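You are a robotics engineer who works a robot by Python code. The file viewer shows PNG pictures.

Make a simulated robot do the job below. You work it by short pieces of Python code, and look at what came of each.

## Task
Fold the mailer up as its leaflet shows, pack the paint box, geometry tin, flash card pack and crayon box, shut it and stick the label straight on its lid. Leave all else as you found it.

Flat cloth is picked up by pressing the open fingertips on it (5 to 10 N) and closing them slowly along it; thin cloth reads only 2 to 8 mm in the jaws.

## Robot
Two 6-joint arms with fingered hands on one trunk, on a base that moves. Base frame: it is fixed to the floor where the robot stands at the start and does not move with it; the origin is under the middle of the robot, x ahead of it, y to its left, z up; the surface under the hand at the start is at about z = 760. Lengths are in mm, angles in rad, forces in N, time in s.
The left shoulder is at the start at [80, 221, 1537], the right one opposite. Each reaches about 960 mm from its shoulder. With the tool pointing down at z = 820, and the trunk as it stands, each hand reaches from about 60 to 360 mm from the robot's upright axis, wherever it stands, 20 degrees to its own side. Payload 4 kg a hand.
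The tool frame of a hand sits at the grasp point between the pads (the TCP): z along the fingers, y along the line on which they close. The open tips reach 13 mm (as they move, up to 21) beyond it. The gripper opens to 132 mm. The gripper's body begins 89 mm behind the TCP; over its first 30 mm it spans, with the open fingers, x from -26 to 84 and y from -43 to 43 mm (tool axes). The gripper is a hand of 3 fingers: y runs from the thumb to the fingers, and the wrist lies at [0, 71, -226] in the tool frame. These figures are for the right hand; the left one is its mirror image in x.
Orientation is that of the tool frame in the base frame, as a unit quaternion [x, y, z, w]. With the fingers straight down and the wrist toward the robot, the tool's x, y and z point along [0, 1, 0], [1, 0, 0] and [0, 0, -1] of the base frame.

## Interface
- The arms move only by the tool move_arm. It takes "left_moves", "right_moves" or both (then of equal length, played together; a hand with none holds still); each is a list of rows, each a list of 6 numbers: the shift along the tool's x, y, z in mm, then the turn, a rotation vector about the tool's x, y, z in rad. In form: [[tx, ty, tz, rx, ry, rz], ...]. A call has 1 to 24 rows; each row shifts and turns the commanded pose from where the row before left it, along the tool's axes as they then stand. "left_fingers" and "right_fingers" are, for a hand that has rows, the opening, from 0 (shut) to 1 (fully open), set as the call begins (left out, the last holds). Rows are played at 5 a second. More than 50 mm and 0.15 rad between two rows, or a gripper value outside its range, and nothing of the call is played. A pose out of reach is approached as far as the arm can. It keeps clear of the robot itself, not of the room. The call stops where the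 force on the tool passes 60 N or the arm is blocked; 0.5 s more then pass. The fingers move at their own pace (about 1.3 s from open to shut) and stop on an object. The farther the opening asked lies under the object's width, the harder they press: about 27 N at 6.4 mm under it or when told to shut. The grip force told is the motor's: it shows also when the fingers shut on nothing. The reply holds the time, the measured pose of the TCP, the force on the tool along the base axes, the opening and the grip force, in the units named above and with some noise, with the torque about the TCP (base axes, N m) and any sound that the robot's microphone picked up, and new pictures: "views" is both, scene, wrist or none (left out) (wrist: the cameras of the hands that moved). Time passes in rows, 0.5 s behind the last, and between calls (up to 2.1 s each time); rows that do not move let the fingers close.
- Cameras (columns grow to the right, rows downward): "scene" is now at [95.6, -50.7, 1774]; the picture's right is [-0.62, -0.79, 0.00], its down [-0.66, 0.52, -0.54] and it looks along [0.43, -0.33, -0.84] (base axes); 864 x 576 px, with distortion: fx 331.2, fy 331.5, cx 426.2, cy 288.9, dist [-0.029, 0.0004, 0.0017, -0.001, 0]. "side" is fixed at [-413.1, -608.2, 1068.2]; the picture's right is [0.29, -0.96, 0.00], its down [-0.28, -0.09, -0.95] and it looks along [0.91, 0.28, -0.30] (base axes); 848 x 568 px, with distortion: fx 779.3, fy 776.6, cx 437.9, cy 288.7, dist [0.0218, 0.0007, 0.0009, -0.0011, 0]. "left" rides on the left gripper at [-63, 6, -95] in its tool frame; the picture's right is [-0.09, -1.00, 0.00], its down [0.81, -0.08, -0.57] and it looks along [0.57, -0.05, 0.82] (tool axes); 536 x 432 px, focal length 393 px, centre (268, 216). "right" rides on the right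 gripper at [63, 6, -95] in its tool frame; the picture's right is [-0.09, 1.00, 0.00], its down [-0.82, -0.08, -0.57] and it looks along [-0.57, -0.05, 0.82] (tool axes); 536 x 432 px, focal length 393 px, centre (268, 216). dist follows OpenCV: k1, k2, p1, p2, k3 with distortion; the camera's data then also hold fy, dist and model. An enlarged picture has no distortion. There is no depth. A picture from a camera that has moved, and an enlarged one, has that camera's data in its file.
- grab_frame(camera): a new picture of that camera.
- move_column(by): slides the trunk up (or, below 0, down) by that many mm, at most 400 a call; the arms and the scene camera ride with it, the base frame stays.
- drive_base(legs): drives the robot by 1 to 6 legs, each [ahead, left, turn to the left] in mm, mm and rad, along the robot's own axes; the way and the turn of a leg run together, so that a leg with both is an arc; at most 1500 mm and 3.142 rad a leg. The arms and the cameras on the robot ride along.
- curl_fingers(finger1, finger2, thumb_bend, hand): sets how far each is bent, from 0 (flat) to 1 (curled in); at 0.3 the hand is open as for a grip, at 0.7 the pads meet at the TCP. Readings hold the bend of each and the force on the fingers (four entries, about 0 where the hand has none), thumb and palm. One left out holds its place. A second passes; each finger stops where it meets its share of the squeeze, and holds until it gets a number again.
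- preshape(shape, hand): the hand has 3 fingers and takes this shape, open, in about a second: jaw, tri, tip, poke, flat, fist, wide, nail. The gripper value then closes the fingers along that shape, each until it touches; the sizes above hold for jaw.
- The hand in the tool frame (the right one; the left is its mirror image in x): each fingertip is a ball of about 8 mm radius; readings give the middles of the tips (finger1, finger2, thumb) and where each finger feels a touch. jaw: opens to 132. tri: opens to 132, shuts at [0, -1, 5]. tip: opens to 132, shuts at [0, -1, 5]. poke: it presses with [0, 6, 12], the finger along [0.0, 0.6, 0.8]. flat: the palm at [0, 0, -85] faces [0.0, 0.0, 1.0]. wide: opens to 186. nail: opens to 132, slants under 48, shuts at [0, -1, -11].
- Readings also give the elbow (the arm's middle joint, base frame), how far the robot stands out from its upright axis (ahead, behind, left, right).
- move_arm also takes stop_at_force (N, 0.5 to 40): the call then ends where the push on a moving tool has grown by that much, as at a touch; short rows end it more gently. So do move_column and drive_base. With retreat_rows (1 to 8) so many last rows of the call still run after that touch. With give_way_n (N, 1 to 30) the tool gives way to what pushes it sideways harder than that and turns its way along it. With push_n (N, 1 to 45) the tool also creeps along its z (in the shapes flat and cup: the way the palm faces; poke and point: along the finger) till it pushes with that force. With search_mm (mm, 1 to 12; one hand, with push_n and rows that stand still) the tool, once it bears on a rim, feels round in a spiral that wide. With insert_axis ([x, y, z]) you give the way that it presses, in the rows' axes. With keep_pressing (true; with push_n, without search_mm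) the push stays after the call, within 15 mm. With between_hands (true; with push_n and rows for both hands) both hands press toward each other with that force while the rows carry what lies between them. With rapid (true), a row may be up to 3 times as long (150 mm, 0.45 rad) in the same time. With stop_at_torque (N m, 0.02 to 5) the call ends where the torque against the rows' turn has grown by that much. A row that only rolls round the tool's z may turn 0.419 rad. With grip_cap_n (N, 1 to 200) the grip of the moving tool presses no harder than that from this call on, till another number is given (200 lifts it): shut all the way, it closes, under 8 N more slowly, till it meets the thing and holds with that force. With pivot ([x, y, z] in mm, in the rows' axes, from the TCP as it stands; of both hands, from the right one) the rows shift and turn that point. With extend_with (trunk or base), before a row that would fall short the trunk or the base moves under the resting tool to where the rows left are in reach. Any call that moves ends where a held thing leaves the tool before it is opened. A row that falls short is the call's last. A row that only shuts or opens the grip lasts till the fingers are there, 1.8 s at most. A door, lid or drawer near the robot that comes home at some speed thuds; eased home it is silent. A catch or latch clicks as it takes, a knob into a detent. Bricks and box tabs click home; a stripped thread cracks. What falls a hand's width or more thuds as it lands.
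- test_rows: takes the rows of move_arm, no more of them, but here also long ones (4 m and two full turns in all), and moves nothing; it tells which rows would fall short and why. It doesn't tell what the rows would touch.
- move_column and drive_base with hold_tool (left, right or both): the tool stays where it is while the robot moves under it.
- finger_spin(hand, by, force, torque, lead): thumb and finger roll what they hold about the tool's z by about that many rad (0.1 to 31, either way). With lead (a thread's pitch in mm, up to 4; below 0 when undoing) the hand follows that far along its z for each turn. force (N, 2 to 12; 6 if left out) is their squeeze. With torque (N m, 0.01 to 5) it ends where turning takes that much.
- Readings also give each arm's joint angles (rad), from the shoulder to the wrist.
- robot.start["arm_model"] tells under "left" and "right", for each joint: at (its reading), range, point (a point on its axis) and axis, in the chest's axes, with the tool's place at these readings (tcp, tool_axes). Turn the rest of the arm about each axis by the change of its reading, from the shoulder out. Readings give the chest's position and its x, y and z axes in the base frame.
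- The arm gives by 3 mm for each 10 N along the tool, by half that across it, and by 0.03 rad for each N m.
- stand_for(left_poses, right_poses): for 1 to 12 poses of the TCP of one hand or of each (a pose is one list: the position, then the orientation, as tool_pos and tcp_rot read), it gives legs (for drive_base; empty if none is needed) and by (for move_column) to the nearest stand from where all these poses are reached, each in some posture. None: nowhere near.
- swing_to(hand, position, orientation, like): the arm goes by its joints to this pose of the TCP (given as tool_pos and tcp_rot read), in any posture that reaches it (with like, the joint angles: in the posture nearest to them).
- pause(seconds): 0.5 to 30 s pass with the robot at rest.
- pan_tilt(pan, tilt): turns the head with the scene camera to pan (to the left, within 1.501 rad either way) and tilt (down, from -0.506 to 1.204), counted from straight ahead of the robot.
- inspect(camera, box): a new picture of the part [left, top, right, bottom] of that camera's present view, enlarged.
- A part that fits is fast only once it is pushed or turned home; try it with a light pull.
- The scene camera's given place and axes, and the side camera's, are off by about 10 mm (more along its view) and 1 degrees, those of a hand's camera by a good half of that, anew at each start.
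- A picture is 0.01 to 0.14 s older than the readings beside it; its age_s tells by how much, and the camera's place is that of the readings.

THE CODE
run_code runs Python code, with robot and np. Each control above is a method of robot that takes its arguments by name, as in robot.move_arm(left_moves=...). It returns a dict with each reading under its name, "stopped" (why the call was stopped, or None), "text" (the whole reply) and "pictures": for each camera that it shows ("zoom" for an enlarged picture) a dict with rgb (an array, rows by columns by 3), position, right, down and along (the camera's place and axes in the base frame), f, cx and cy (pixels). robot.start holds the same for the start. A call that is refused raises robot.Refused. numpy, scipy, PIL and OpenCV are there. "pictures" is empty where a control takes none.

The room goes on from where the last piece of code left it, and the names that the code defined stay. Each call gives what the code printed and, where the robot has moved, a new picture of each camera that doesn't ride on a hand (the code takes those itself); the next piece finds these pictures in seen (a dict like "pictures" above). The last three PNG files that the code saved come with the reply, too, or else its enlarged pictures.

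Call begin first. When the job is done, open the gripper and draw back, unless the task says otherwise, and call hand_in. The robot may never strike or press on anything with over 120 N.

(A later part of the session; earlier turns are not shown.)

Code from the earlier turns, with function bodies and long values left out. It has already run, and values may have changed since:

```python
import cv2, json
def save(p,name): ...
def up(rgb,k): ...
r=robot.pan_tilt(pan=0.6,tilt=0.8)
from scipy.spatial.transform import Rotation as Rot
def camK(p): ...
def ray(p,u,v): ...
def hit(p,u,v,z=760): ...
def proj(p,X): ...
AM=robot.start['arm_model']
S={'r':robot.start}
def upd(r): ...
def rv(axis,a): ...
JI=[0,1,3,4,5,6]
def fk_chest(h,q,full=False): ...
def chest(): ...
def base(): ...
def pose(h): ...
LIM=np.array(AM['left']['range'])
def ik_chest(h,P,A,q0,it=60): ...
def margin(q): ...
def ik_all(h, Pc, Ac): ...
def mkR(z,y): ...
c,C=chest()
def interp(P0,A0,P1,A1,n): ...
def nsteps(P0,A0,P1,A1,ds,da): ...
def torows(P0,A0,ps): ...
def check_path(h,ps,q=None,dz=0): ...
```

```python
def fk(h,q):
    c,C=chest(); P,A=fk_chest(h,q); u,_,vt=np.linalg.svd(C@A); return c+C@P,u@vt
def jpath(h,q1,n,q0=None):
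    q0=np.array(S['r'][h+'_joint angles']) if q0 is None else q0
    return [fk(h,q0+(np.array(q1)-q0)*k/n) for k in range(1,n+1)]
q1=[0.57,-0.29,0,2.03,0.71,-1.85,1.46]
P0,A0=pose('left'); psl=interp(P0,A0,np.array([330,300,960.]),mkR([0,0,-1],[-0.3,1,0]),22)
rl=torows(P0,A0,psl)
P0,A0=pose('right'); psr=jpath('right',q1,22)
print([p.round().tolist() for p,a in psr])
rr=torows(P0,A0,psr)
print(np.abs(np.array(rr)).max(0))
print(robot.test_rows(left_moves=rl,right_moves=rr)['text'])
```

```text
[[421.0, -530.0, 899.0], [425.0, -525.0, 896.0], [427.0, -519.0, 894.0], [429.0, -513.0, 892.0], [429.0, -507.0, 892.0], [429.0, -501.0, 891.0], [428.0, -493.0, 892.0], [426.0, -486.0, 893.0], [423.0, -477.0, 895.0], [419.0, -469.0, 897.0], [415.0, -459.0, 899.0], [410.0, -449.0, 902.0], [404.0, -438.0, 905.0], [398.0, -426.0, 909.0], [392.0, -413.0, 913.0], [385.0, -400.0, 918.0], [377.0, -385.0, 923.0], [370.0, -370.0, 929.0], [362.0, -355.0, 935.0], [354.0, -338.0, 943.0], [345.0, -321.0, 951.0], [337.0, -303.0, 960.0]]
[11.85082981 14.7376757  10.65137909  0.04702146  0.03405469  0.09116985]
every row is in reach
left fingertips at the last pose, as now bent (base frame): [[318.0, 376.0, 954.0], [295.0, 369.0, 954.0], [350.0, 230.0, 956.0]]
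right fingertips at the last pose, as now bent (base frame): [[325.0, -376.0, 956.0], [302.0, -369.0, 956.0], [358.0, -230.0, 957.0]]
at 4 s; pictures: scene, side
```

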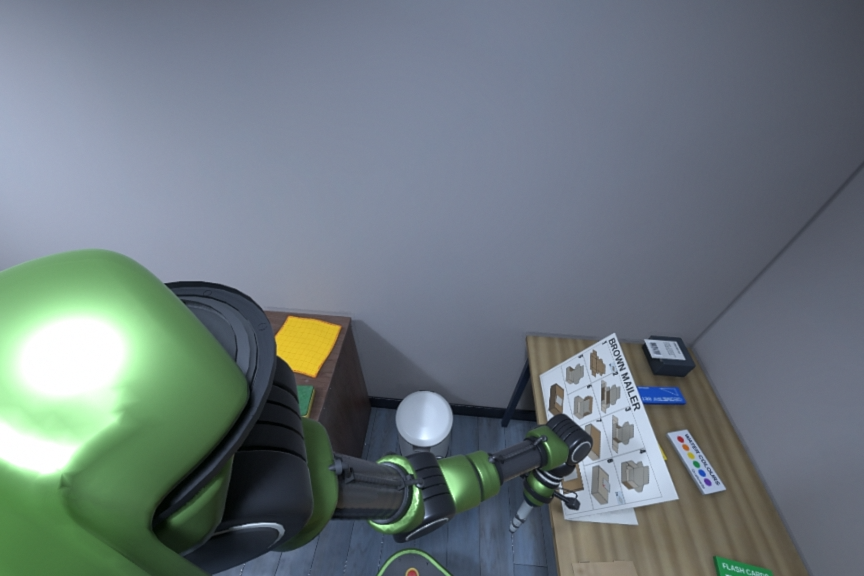

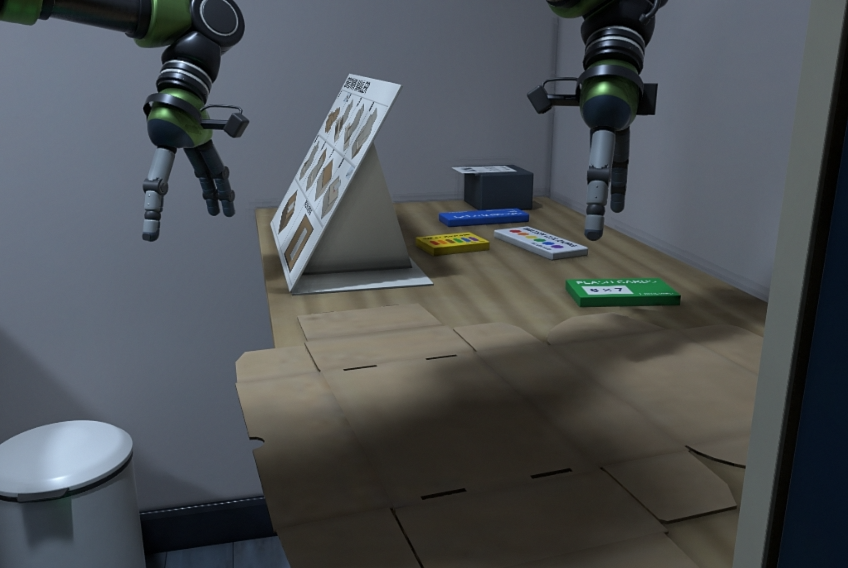

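```python
def brief(r,hs=('left','right')):
    s='t=%.1f stopped=%s'%(r['time_s'],r['stopped'])
    for h in hs:
        s+='\n %s pos=%s F=%s open=%s q=%s'%(h,np.round(r[h+'_tool_pos'],1),r[h+'_ft_force'],r[h+'_opening'],np.round(r[h+'_joint angles'],2))
    print(s)
q1=[0.35,-0.4,0,2.05,0.55,-1.6,1.9]
print(fk('right',q1)[0],fk('right',q1)[1].round(2))
P0,A0=pose('left'); psl=interp(P0,A0,np.array([300,200,930.]),mkR([0,0,-1],[-0.6,1,0]),22)
rl=torows(P0,A0,psl)
c,C=chest(); q1,e=ik_chest('right',C.T@(np.array([300,-230,930.])-c),C.T@mkR([0,0,-1],[-0.6,-1,0]),q1); print(q1,e)
P0,A0=pose('right'); psr=jpath('right',q1,22); rr=torows(P0,A0,psr)
print(min(p[2] for p,a in psr))
t=robot.test_rows(left_moves=rl,right_moves=rr)['text']; print(t)
if 'every row is in reach' in t:
    r=upd(robot.move_arm(left_moves=rl,right_moves=rr)); print(r['text'])
    r=upd(robot.pan_tilt(pan=-0.3,tilt=1.1))
```

```text
[ 296.24803248 -258.27037949  932.49644957] [[ 0.81 -0.56 -0.19]
 [-0.57 -0.82 -0.06]
 [-0.12  0.16 -0.98]]
[ 0.35662553 -0.50033837  0.          2.08583497  0.68874269 -1.46447019
  1.72173655] 7.441440549033654e-08
869.6092008129609
right hand would fall short: row 20, 21, 22 (row 20: the arm would meet the robot's body; short by 9.0 mm and 0.035 rad; no clear posture reaches the last pose from here; it does with the base 0.0 mm ahead and 100.0 to the left; it does with the tool turned by [-0.262, -0.07, 0.0] rad about the base axes; with extend_with the robot looks for a place from which the rows are in reach)
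left fingertips at the last pose, as now bent (base frame): [[271.0, 271.0, 926.0], [250.0, 259.0, 926.0], [337.0, 137.0, 927.0]]
right fingertips at the last pose, as now bent (base frame): [[271.0, -298.0, 925.0], [251.0, -285.0, 925.0], [337.0, -164.0, 926.0]]
at 4 s; pictures: scene, side
```

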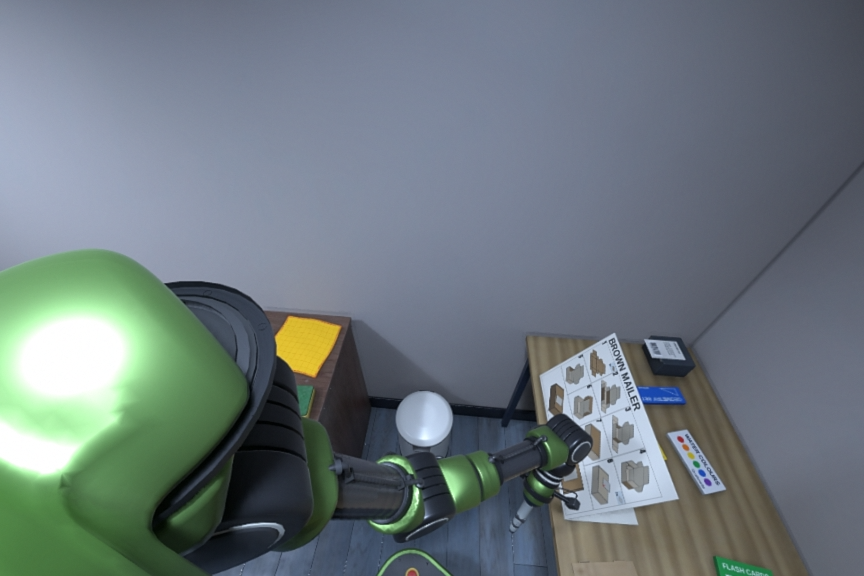

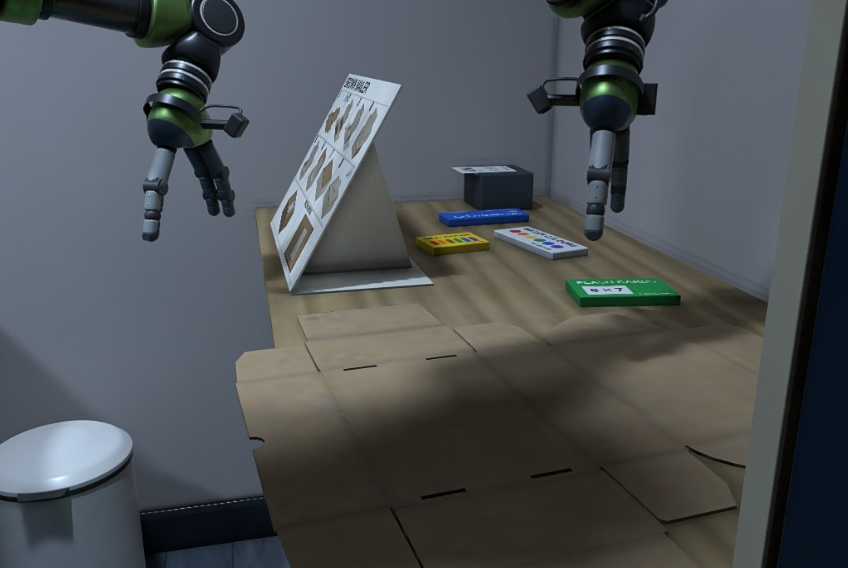

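```python
q1=[0.57,-0.29,0,2.03,0.71,-1.85,1.46]
P0,A0=pose('right'); psr=jpath('right',q1,22); rr=torows(P0,A0,psr)
P0,A0=pose('left'); psl=interp(P0,A0,np.array([320,200,930.]),mkR([0,0,-1],[-0.3,1,0]),22)
rl=torows(P0,A0,psl)
t=robot.test_rows(left_moves=rl,right_moves=rr)['text']; print(t)
if 'every row is in reach' in t:
    r=upd(robot.move_arm(left_moves=rl,right_moves=rr)); print(r['text'])
    r=upd(robot.pan_tilt(pan=-0.3,tilt=1.1))
```

```text
every row is in reach
left fingertips at the last pose, as now bent (base frame): [[309.0, 275.0, 926.0], [286.0, 269.0, 926.0], [340.0, 129.0, 927.0]]
right fingertips at the last pose, as now bent (base frame): [[325.0, -376.0, 956.0], [302.0, -369.0, 956.0], [358.0, -230.0, 957.0]]
time_s: 8.9
left_tool_pos: [319.7, 201.5, 930.1]
left_tcp_rot: [-0.145, 0.989, -0.002, -0.002]
left_ft_force: [0.2, 0.0, -0.1]
left_torque: [0.0, -0.02, 0.02]
left_opening: 131.9
left_grip_force: 0.0
left_shape: jaw
left_bend: [0.3, 0.3, 0.3]
left_finger forces: [0.1, 0.0, 0.1, 0.0, 0.1, 0.1]
left_fingertips: [[-12.4, 75.0, 4.8], [11.9, 74.1, 4.7], [0.2, -74.7, 3.9]]
left_joint angles: [0.223, -0.421, 0.0, 2.035, 0.7, -1.564, 1.655]
left_elbow: [-33.0, 194.3, 1177.8]
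right_tool_pos: [335.5, -299.9, 961.5]
right_tcp_rot: [0.988, -0.151, 0.015, 0.002]
right_ft_force: [0.0, 0.4, 0.0]
right_torque: [-0.01, 0.0, 0.0]
right_opening: 131.8
right_grip_force: 0.1
right_shape: jaw
right_bend: [0.3, 0.3, 0.3]
right_finger forces: [0.1, 0.0, 0.0, 0.1, 0.0, 0.0]
right_fingertips: [[11.9, 73.1, 5.0], [-11.6, 74.1, 5.3], [0.2, -74.6, 3.3]]
right_joint angles: [0.569, -0.295, 0.0, 2.035, 0.71, -1.847, 1.456]
right_elbow: [19.4, -183.1, 1169.7]
left joints allow a turn about the tool's z of: [0.698, -1.047]
right joints allow a turn about the tool's z of: [0.524, -0.175]
trunk travel left (down, up): [-789.0, 51.0]
robot x, y, heading: [0.9, -4.3, -0.004]
stands out: [419.0, 290.0, 332.0, 432.0]
chest position: [-0.1, 0.2, 1536.0]
chest axes: [[1.0, 0.0, -0.0005], [0.0, 1.0, 0.0], [0.0005, 0.0, 1.0]]
head pan, tilt: [0.599, 0.799]
at 10 s; pictures: scene, side
```

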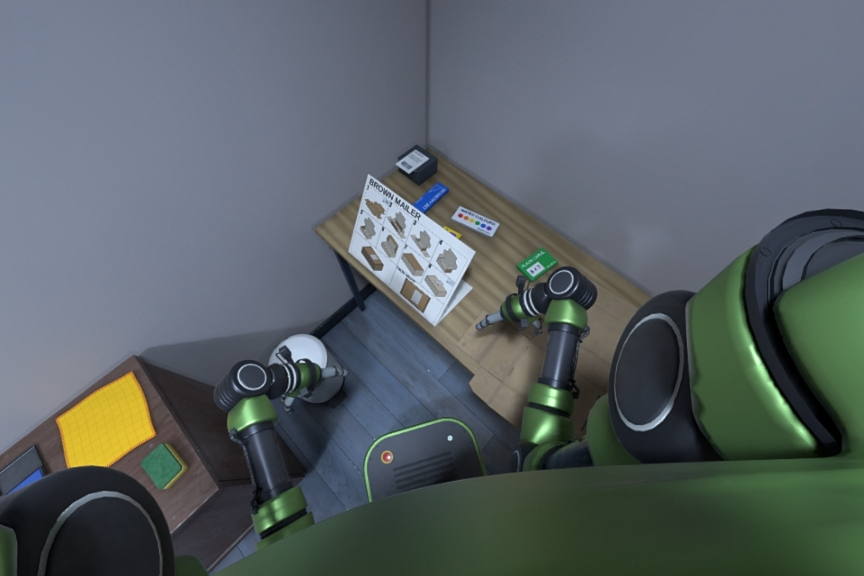

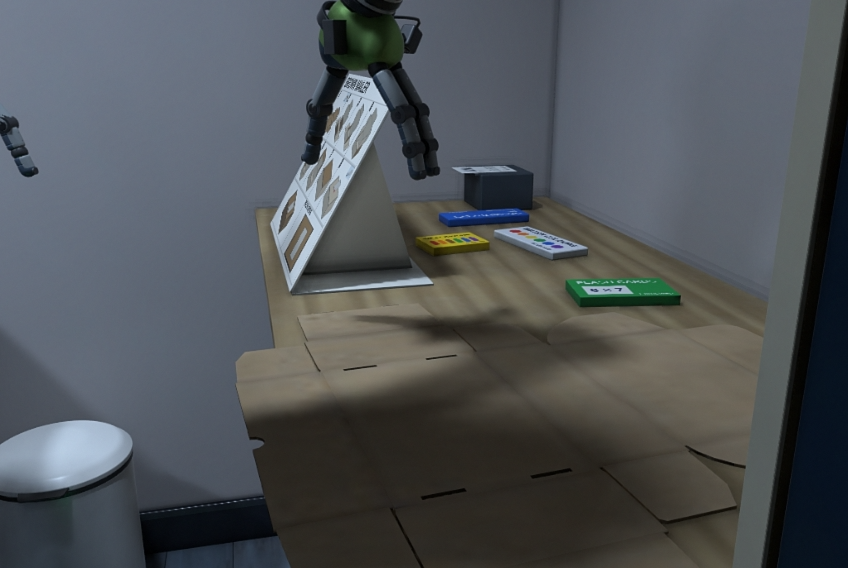

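```python
p=seen['scene']
for z in (600,750,900): print(z,hit(p,218,488,z).round(),hit(p,135,356,z).round())
print('floor',hit(p,272,480,0).round(),hit(p,215,572,0).round(),hit(p,366,470,200).round(),hit(p,440,418,200).round())
r=robot.inspect(camera='scene',box=[335,232,479,328]); save(r['pictures']['zoom'],'a.png')
```

```text
600 [203. 616. 600.] [721. 900. 600.]
750 [189. 534. 750.] [641. 782. 750.]
900 [176. 452. 900.] [561. 663. 900.]
floor [217. 696.   0.] [-64. 970.   0.] [127. 233. 200.] [ 230. -126.  200.]
at 10 s; pictures: a.png
```

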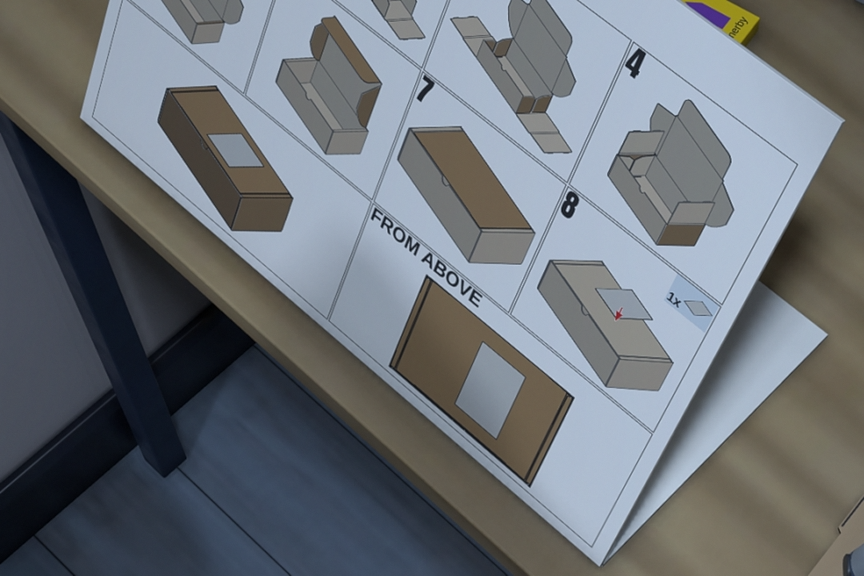

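```python
r=upd(robot.drive_base(legs=[[0,0,-1.058]])); print(r['text'])
r=upd(robot.pan_tilt(pan=0,tilt=1.1))
```

```text
time_s: 13.4
left_tool_pos: [330.8, -182.1, 932.2]
left_tcp_rot: [0.377, 0.926, -0.001, 0.0]
left_ft_force: [0.0, -0.2, 0.1]
left_torque: [0.0, 0.0, -0.01]
left_opening: 131.9
left_grip_force: 0.0
left_shape: jaw
left_bend: [0.3, 0.3, 0.3]
left_finger forces: [0.0, 0.0, 0.0, 0.1, 0.0, 0.1]
left_fingertips: [[-12.4, 75.0, 4.8], [11.9, 74.1, 4.7], [0.2, -74.7, 3.9]]
left_joint angles: [0.222, -0.426, 0.0, 2.04, 0.698, -1.557, 1.651]
left_elbow: [155.1, 125.8, 1178.4]
right_tool_pos: [-99.9, -439.8, 961.4]
right_tcp_rot: [0.776, -0.63, 0.013, 0.008]
right_ft_force: [0.3, 0.0, -0.8]
right_torque: [0.0, -0.02, -0.01]
right_opening: 131.8
right_grip_force: 0.0
right_shape: jaw
right_bend: [0.3, 0.3, 0.3]
right_finger forces: [0.0, 0.0, 0.1, 0.1, 0.1, 0.1]
right_fingertips: [[11.9, 73.1, 5.0], [-11.6, 74.1, 5.3], [0.2, -74.6, 3.3]]
right_joint angles: [0.571, -0.295, 0.0, 2.033, 0.712, -1.848, 1.454]
right_elbow: [-149.6, -105.0, 1167.9]
trunk travel left (down, up): [-789.0, 51.0]
robot x, y, heading: [-0.6, -0.7, -1.064]
stands out: [419.0, 290.0, 331.0, 433.0]
chest position: [-0.3, -1.1, 1537.3]
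chest axes: [[0.4849, -0.8746, -0.0007], [0.8746, 0.4849, 0.0004], [0.0, -0.0008, 1.0]]
head pan, tilt: [-0.3, 1.098]
at 15 s; pictures: scene, side
```

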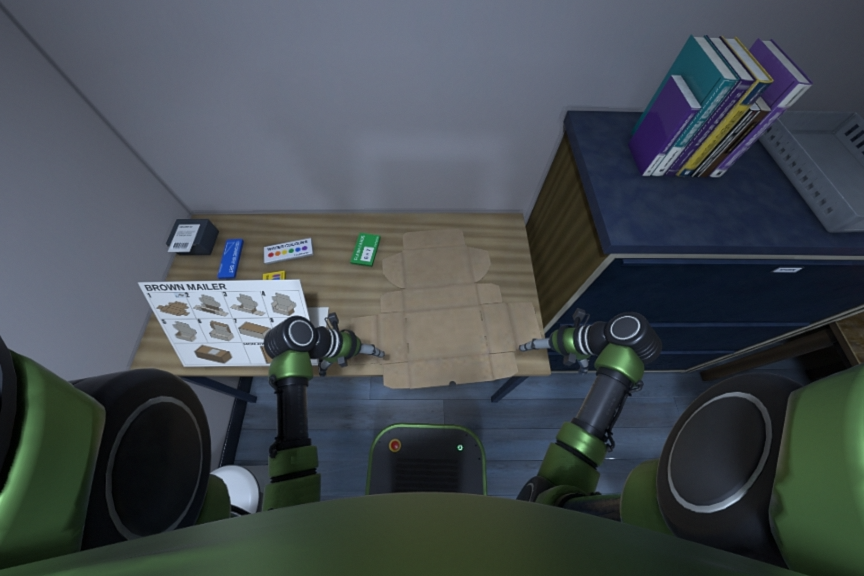

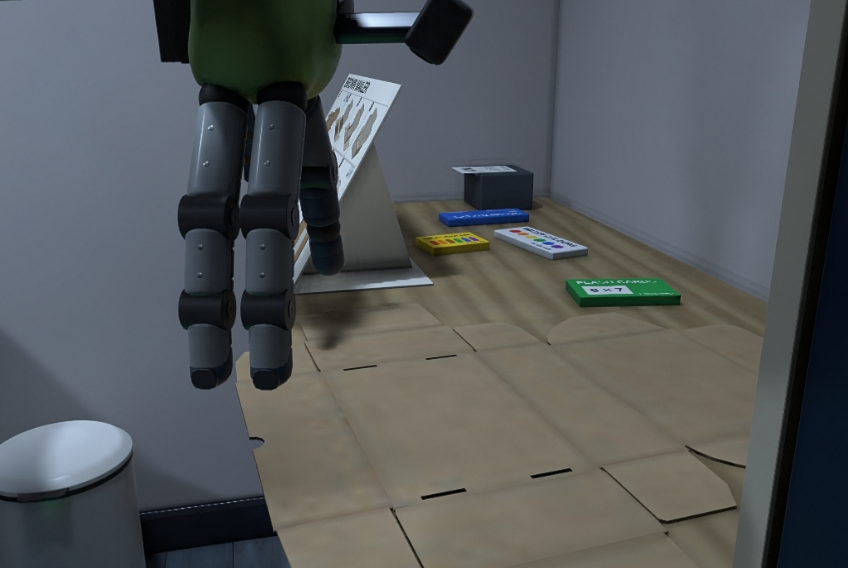

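```python
TH=-1.064
RT=rv([0,0,1],TH)   # table frame -> base frame
def toB(P): return np.array(P,float)@RT.T
def toT(P): return np.array(P,float)@RT
def hitT(p,u,v,z=760): return toT(hit(p,u,v,z))
def projT(p,X): return proj(p,toB(X))
def ortho(p,x0,x1,y0,y1,z=760,k=1.5,grid=50,gain=1.0):
    # rows: X from x1 (top) to x0; cols: Y from y1 (left) to y0
    H=int((x1-x0)*k); W=int((y1-y0)*k)
    xs=x1-(np.arange(H))/k; ys=y1-(np.arange(W))/k
    XX,YY=np.meshgrid(xs,ys,indexing='ij')
    uv=projT(p,np.stack([XX.ravel(),YY.ravel(),np.full(XX.size,z)],1)).reshape(H,W,2).astype(np.float32)
    im=cv2.remap(p['rgb'],uv[...,0],uv[...,1],cv2.INTER_CUBIC)
    im=np.clip(im.astype(float)*gain,0,255).astype(np.uint8).copy()
    if grid:
        for x in np.arange(np.ceil(x0/grid)*grid,x1,grid):
            for y in np.arange(np.ceil(y0/grid)*grid,y1,grid):
                cv2.drawMarker(im,(int(round((y1-y)*k)),int(round((x1-x)*k))),(255,0,0),cv2.MARKER_CROSS,5,1)
            cv2.putText(im,str(int(x)),(2,int((x1-x)*k)+4),0,0.4,(255,255,0),1)
        for y in np.arange(np.ceil(y0/grid)*grid,y1,grid):
            cv2.putText(im,str(int(y)),(int((y1-y)*k)-12,12),0,0.4,(255,255,0),1)
    return im
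z1=robot.inspect(camera='scene',box=[320,215,590,395])['pictures']['zoom']
save(ortho(z1,250,950,-450,320,762,1.6,gain=1.3),'a.png')
save(ortho(seen['scene'],200,1050,-700,1050,760,0.8,100,gain=1.3),'b.png')
p=seen['scene']
for z in (1100,1200,1250): print(z,hitT(p,610,257,z).round(),hitT(p,566,113,z).round())
print(hitT(p,550,374).round(),hitT(p,522,213).round())
```

```text
1100 [ 528. -443. 1100.] [1068. -446. 1100.]
1200 [ 464. -377. 1200.] [ 923. -379. 1200.]
1250 [ 432. -344. 1250.] [ 851. -346. 1250.]
[ 326. -376.  760.] [ 946. -374.  760.]
at 15 s; pictures: a.png, b.png
```

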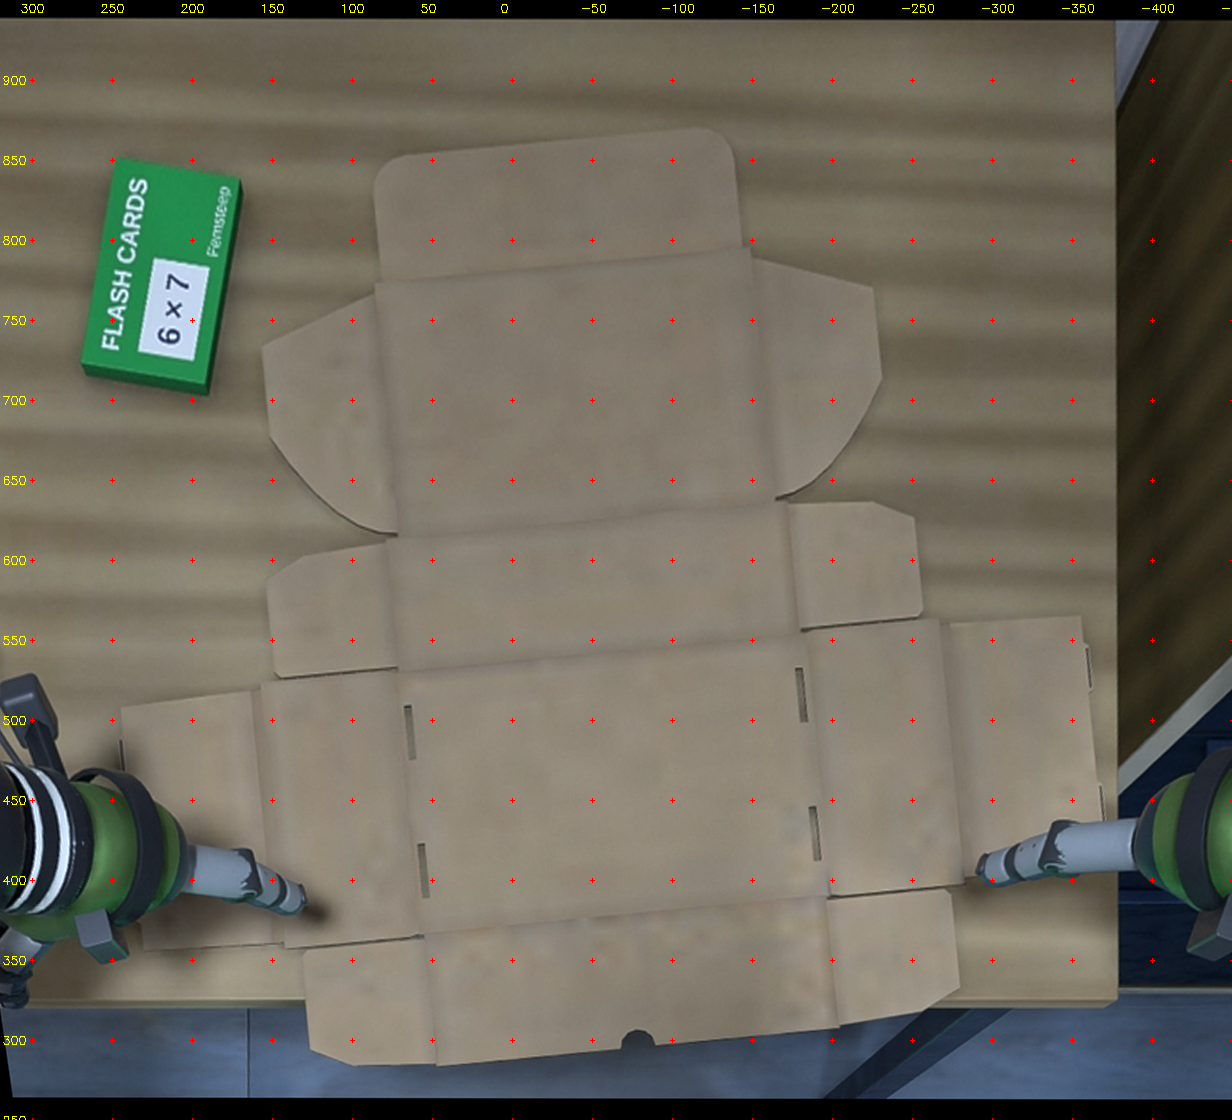

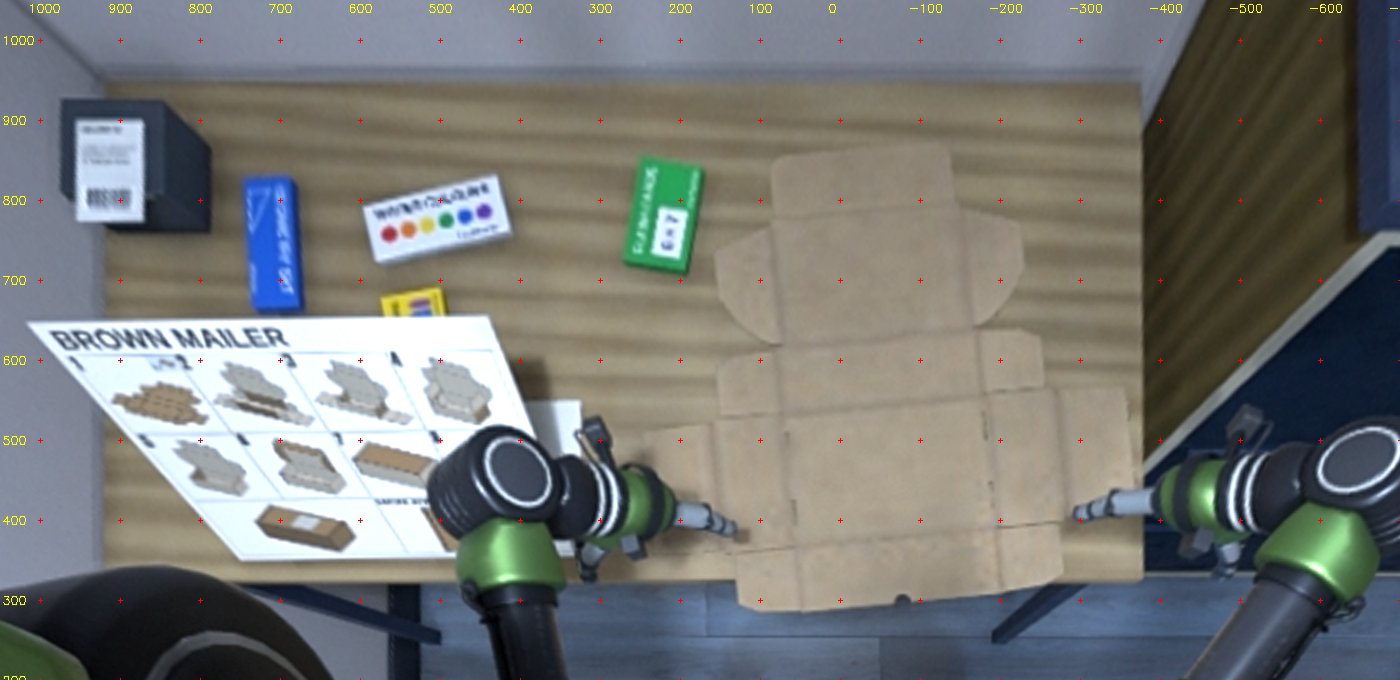

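```python
CMD={}
def poseT(h):
    P,A=pose(h); return RT.T@P,RT.T@A
def sync(h=None):
    for k in ([h] if h else ['left','right']): CMD[k]=poseT(k)
sync()
def FT(h): return toT(S['r'][h+'_ft_force'])
def tipsT(h):
    P,A=poseT(h); return np.array(S['r'][h+'_fingertips'])@A.T+P
def st(hs=('left','right')):
    r=S['r']; s='t=%.1f stopped=%s'%(r['time_s'],r['stopped'])
    for k in r:
        if 'sound' in k or 'heard' in k: s+=' %s=%s'%(k,r[k])
    for h in hs:
        P,A=poseT(h)
        s+='\n %s P=%s d=%s F=%s open=%s ff=%s m=%.2f'%(h[0],P.round(1),(P-CMD[h][0]).round(1),FT(h).round(1),r[h+'_opening'],r[h+'_finger forces'],margin(np.array(r[h+'_joint angles'])))
    print(s)
KNOWN=set(S['r'].keys())
def extra(r):
    ls=[l for l in r['text'].split('\n') if not any(l.startswith(k) for k in ('time_s','left_','right_','trunk travel','robot x','stands out','chest','head pan','left joints','right joints'))]
    if ls: print('  !!',' | '.join(ls))
def plan(way,ds=30,da=0.1):
    # way: {hand:[(P,A),...]} same number of waypoints per hand; table frame
    hs=list(way); cur={h:CMD[h] for h in hs}; out={h:[] for h in hs}
    for i in range(len(way[hs[0]])):
        tg={}
        for h in hs:
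            w=way[h][i]
            if w is None: w=cur[h]
            if not isinstance(w,tuple): w=(w,None)
            tg[h]=(np.array(w[0],float),cur[h][1] if w[1] is None else w[1])
        n=max(nsteps(*cur[h],*tg[h],ds,da) for h in hs)
        for h in hs: out[h]+=interp(*cur[h],*tg[h],n); cur[h]=tg[h]
    return out
def go(left=None,right=None,ds=30,da=0.1,test=True,dry=False,quiet=False,**kw):
    way={h:w for h,w in (('left',left),('right',right)) if w is not None}
    ps=plan(way,ds,da); hs=list(ps); N=len(ps[hs[0]])
    for h in hs:
        ck=check_path(h,[(RT@P,RT@A) for P,A in ps[h]]); ms=[margin(q) if e<2e-3 else -9 for q,e in ck]
        if dry or min(ms)<0.02:
            i=int(np.argmin(ms)); print(h,'min margin %.2f at row %d/%d'%(ms[i],i+1,N),ck[i][0].round(2),'end',ck[-1][0].round(2))
        if min(ms)<-0.01 and not dry: raise RuntimeError('out of reach')
    if dry:
        if N<=24: print(robot.test_rows(**{h+'_moves':torows(*CMD[h],ps[h]) for h in hs})['text'])
        return
    for i in range(0,N,24):
        a={h+'_moves':torows(*CMD[h],ps[h][i:i+24]) for h in hs}
        if test:
            t=robot.test_rows(**a)['text']
            if 'every row is in reach' not in t: print(t); raise RuntimeError('falls short')
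        r=upd(robot.move_arm(**a,**kw)); extra(r)
        if r['stopped'] or 'push_n' in kw or 'give_way_n' in kw:
            for h in hs: sync(h)
            if r['stopped']: break
        else:
            for h in hs: CMD[h]=ps[h][min(i+24,N)-1]
    if not quiet: st(hs)
    return r
DOWN=[0,0,-1]
go(right=[([420,-130,880],mkR(DOWN,[-0.85,-0.5,0]))])
ims=[]
for sh,op in (('jaw',0),('nail',0.33),('poke',None),('flat',None)):
    upd(robot.preshape(shape=sh,hand='right'))
    if op is not None: go(right=[None],right_fingers=op); upd(robot.pause(seconds=1))
    print(sh,S['r']['right_fingertips'],S['r']['right_bend'],S['r']['right_opening'])
    p=robot.grab_frame(camera='side')['pictures']['side']; uv=projT(p,poseT('right')[0]+[0,0,70])[0]
    z=robot.inspect(camera='side',box=[int(uv[0]-240),max(0,int(uv[1]-160)),int(uv[0]+240),max(0,int(uv[1]-160))+320])['pictures']['zoom']
    ims.append(z['rgb'])
save(np.vstack([np.hstack(ims[:2]),np.hstack(ims[2:])]),'a.png')
```

```text
t=17.2 stopped=None
 r P=[ 421.2 -130.2  880.6] d=[ 1.2 -0.2  0.6] F=[-0.2 -0.4 -0.3] open=131.8 ff=[0.0, 0.0, 0.0, 0.0, 0.0, 0.0] m=0.31
t=23.6 stopped=None
 r P=[ 421.1 -130.3  880.6] d=[ 1.1 -0.3  0.6] F=[-0.2 -0.7  0.1] open=0.3 ff=[0.0, 0.0, 0.1, 0.0, 0.0, 0.0] m=0.31
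jaw [[12.2, 0.4, 3.2], [-12.9, 1.3, 2.6], [0.1, 0.8, 0.4]] [0.73, 0.73, 0.74] 0.3
t=27.6 stopped=None
 r P=[ 421.1 -130.3  880.6] d=[ 1.1 -0.3  0.6] F=[ 0.7 -0.4 -0.1] open=43.4 ff=[0.1, 0.0, 0.1, 0.1, 0.0, 0.1] m=0.31
nail [[11.9, 30.1, -11.0], [-11.9, 30.0, -10.7], [-0.5, -31.2, -11.8]] [0.61, 0.61, 0.48] 43.4
poke [[12.0, 13.8, -21.0], [-12.9, 12.5, -20.8], [0.3, 25.8, -11.8]] [0.75, 0.75, 0.7] 0.0
flat [[12.4, 10.8, 14.5], [-11.7, 10.2, 12.9], [0.0, 20.1, 2.7]] [0.64, 0.65, 0.0] 126.1
at 31 s; pictures: scene, side, a.png
```

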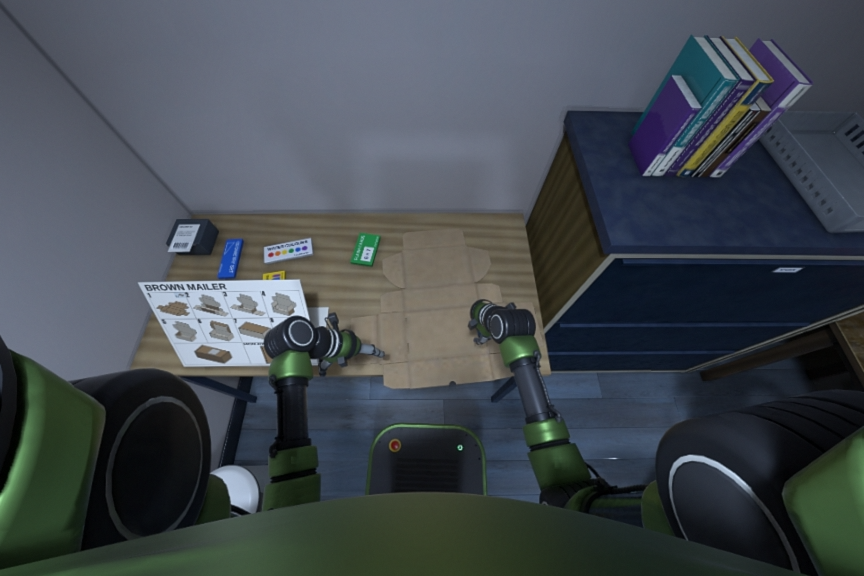

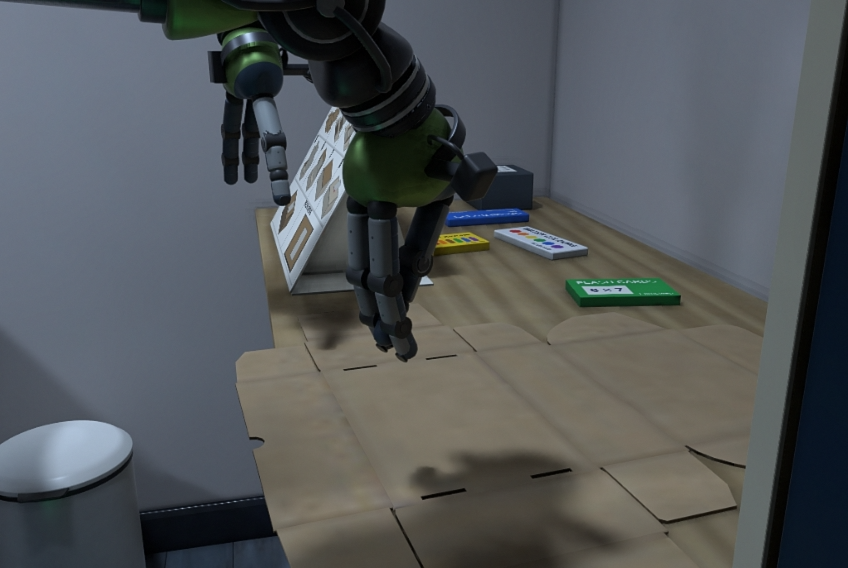

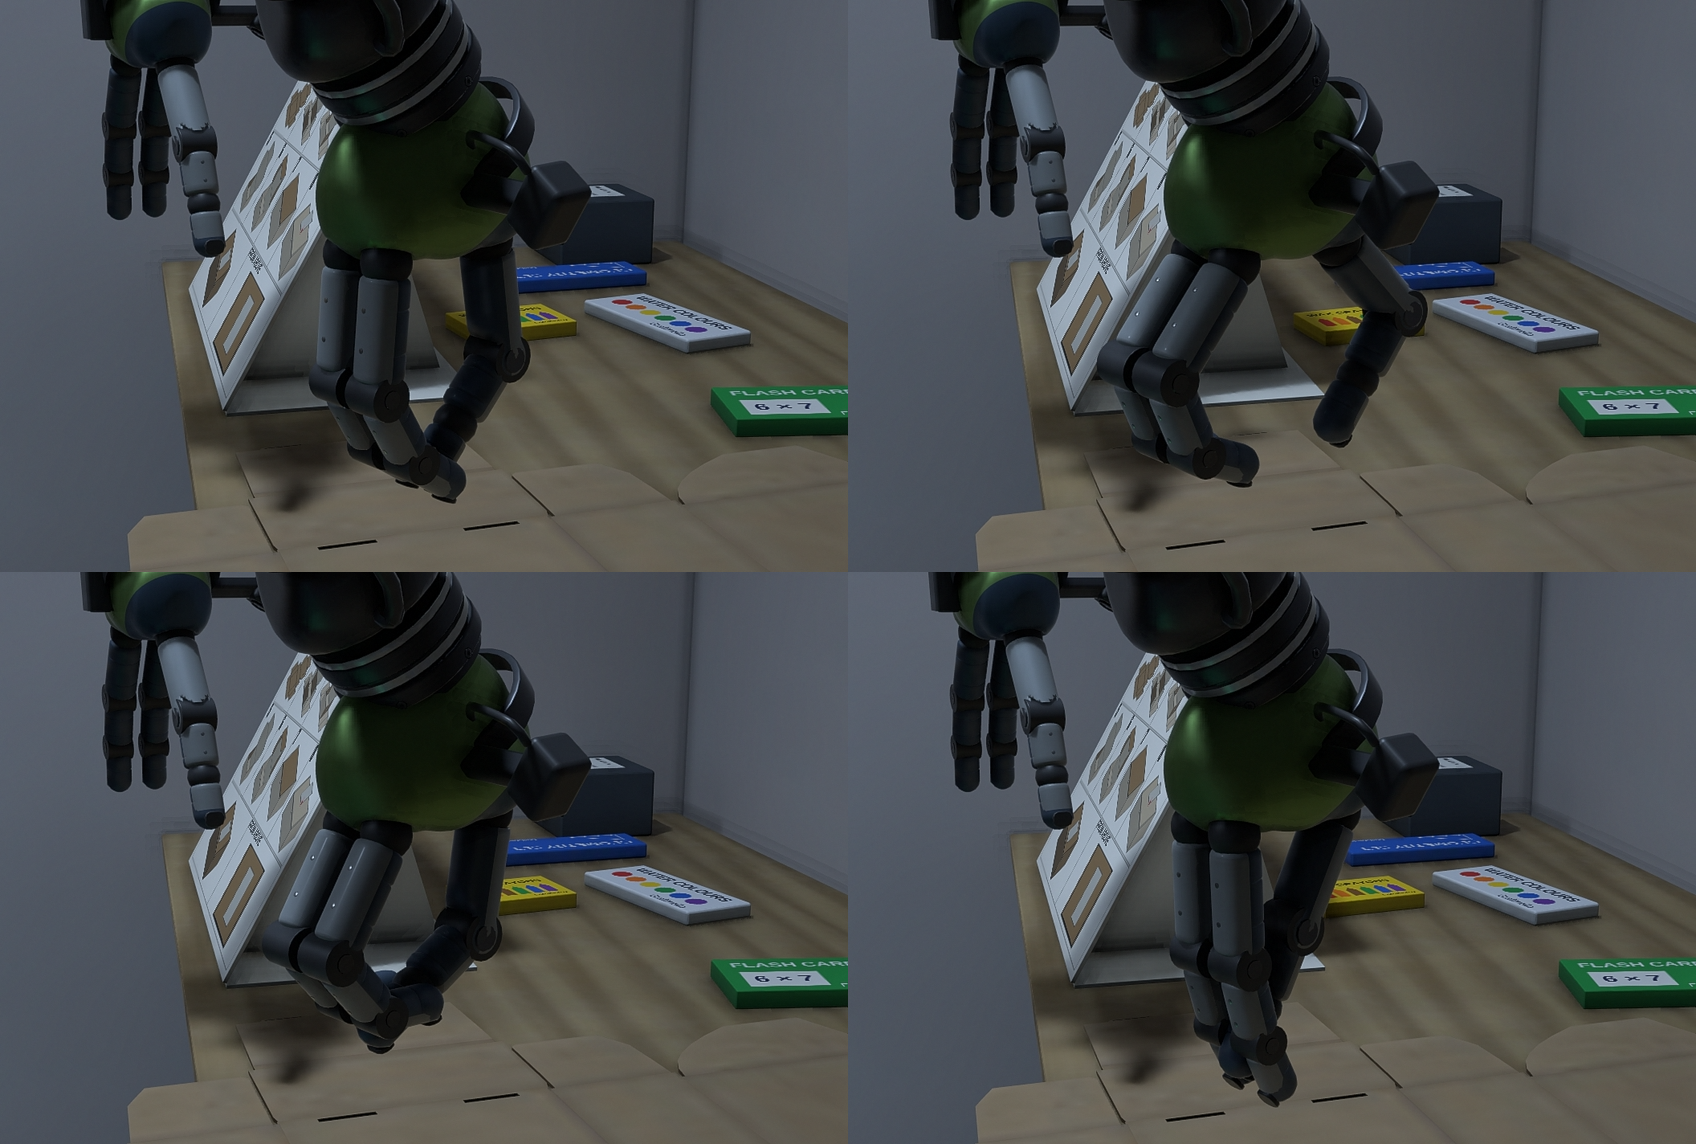

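```python
def zoomT(cam,P,w=240,ref=None):
    p=robot.grab_frame(camera=cam)['pictures'][cam] if ref is None else ref
    H,W=p['rgb'].shape[:2]; h=w*H/W
    uv=projT(p,P)[0]; l=int(np.clip(uv[0]-w/2,0,W-w)); t=int(np.clip(uv[1]-h/2,0,H-h))
    return robot.inspect(camera=cam,box=[l,t,int(l+w),int(t+h)])['pictures']['zoom']
def mont(ims,nc,size=None):
    ims=[i['rgb'] if isinstance(i,dict) else i for i in ims]
    size=size or (ims[0].shape[1],ims[0].shape[0])
    ims=[cv2.resize(i,size,interpolation=cv2.INTER_AREA) for i in ims]
    while len(ims)%nc: ims.append(np.zeros_like(ims[0]))
    return np.vstack([np.hstack(ims[i:i+nc]) for i in range(0,len(ims),nc)])
upd(robot.preshape(shape='jaw',hand='right')); go(right=[([400,-80,880],mkR(DOWN,[-0.96,-0.28,0]))],right_fingers=1)
ims=[]
def shot(n):
    print(n,S['r']['right_fingertips'],S['r']['right_bend'],S['r']['right_opening'])
    z=zoomT('side',poseT('right')[0]+[0,0,60],420); im=z['rgb'].copy(); cv2.putText(im,n,(10,40),0,1.3,(255,255,0),2); ims.append(im)
for sh in ('poke','flat','fist','tip'):
    upd(robot.preshape(shape=sh,hand='right')); upd(robot.pause(seconds=1)); shot(sh)
    upd(robot.preshape(shape='jaw',hand='right')); upd(robot.pause(seconds=0.5))
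for b in ((0,0,0),(0.7,0.7,0),(1,1,0),(0,0,0),(0,0,0.7),(0,0,1)):
    upd(robot.curl_fingers(finger1=b[0],finger2=b[1],thumb_bend=b[2],hand='right')); upd(robot.pause(seconds=1))
    if len(ims)!=7 or b!=(0,0,0): shot(str(b))
upd(robot.preshape(shape='jaw',hand='right'))
save(mont(ims,3,(500,335)),'a.png')
```

```text
right min margin -0.35 at row 3/3 [-0.44 -0.26  0.    1.77 -0.13 -0.82  3.35] end [-0.44 -0.26  0.    1.77 -0.13 -0.82  3.35]
Traceback (most recent call last):
  File "code15", line 13, in <module>
    upd(robot.preshape(shape='jaw',hand='right')); go(right=[([400,-80,880],mkR(DOWN,[-0.96,-0.28,0]))],right_fingers=1)
                                                   ~~^^^^^^^^^^^^^^^^^^^^^^^^^^^^^^^^^^^^^^^^^^^^^^^^^^^^^^^^^^^^^^^^^^^
  File "code14", line 45, in go
    if min(ms)<-0.01 and not dry: raise RuntimeError('out of reach')
                                  ^^^^^^^^^^^^^^^^^^^^^^^^^^^^^^^^^^
RuntimeError: out of reach
at 32 s; pictures: scene, side
```

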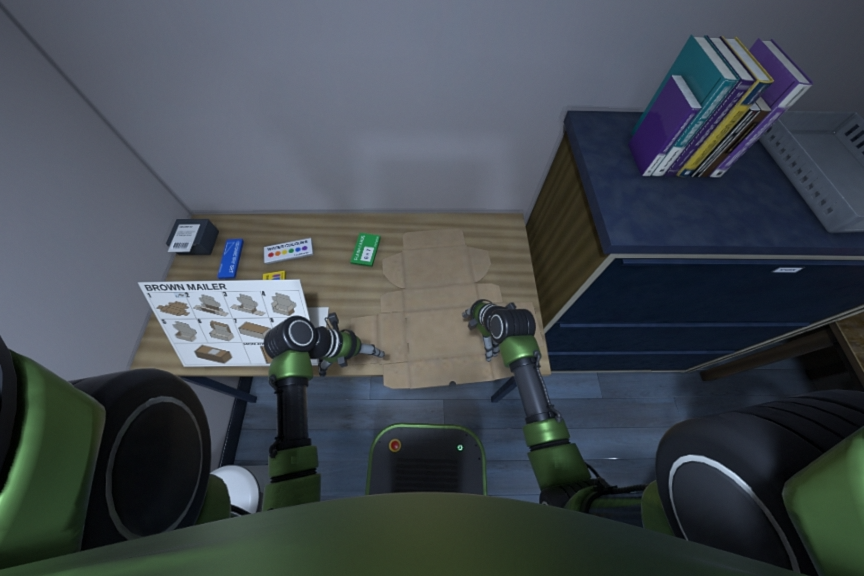

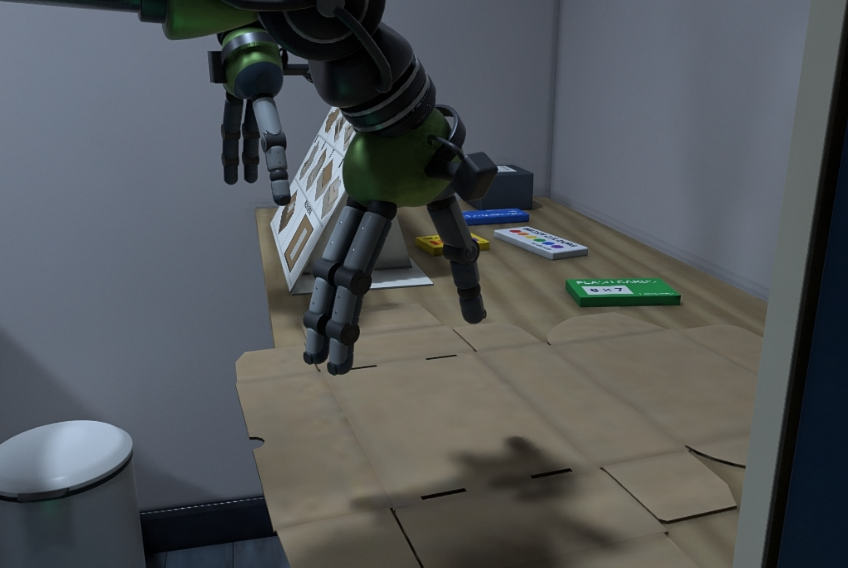

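```python
ims=[]
def shot(n):
    print(n,S['r']['right_fingertips'],S['r']['right_bend'],S['r']['right_opening'])
    z=zoomT('side',poseT('right')[0]+[0,0,50],460); im=z['rgb'].copy(); cv2.putText(im,n,(10,40),0,1.3,(255,255,0),2); ims.append(im)
for sh in ('poke','flat','fist','tip'):
    upd(robot.preshape(shape=sh,hand='right')); upd(robot.pause(seconds=1)); shot(sh)
    upd(robot.preshape(shape='jaw',hand='right')); upd(robot.pause(seconds=0.5))
for b in ((0,0,0),(0.7,0.7,0),(1,1,0),(0,0,0),(0,0,0.7),(0,0,1)):
    upd(robot.curl_fingers(finger1=b[0],finger2=b[1],thumb_bend=b[2],hand='right')); upd(robot.pause(seconds=1))
    if len(ims)!=7 or b!=(0,0,0): shot(str(b))
upd(robot.preshape(shape='jaw',hand='right'))
save(mont(ims,3,(500,335)),'a.png')
```

```text
poke [[12.2, 12.9, -21.7], [-11.6, 11.8, -21.1], [-0.3, 24.9, -12.6]] [0.75, 0.75, 0.76] 0.0
flat [[11.2, 23.2, 15.5], [-12.0, 24.5, 16.0], [-0.4, 21.8, 2.5]] [0.56, 0.56, 0.0] 0.0
fist [[12.2, -33.8, -75.0], [-12.3, -35.0, -76.1], [-0.2, 5.5, 5.5]] [1.0, 1.0, 0.7] 0.2
tip [[11.9, -42.7, -25.6], [-11.7, -42.6, -24.9], [1.0, -25.9, 12.7]] [0.95, 0.95, 0.7] 0.0
(0, 0, 0) [[12.9, -37.9, -22.9], [-12.1, -37.6, -22.1], [-0.8, -25.1, 15.3]] [0.93, 0.93, 0.25] 26.3
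(0.7, 0.7, 0) [[12.9, -37.9, -22.9], [-11.8, -38.6, -22.4], [-0.8, -25.1, 15.3]] [0.93, 0.93, 0.23] 26.4
(1, 1, 0) [[11.7, -27.0, -24.7], [-11.2, -26.2, -24.6], [0.8, -13.6, 14.1]] [0.92, 0.92, 0.15] 28.3
(0, 0, 0.7) [[11.7, -32.6, -24.4], [-11.7, -31.7, -24.9], [0.4, -4.2, 4.1]] [0.93, 0.93, 0.7] 26.4
(0, 0, 1) [[11.6, -24.7, -23.7], [-12.5, -24.9, -23.9], [-0.1, 7.7, -2.5]] [0.91, 0.91, 0.74] 26.7
at 65 s; pictures: scene, side, a.png
```

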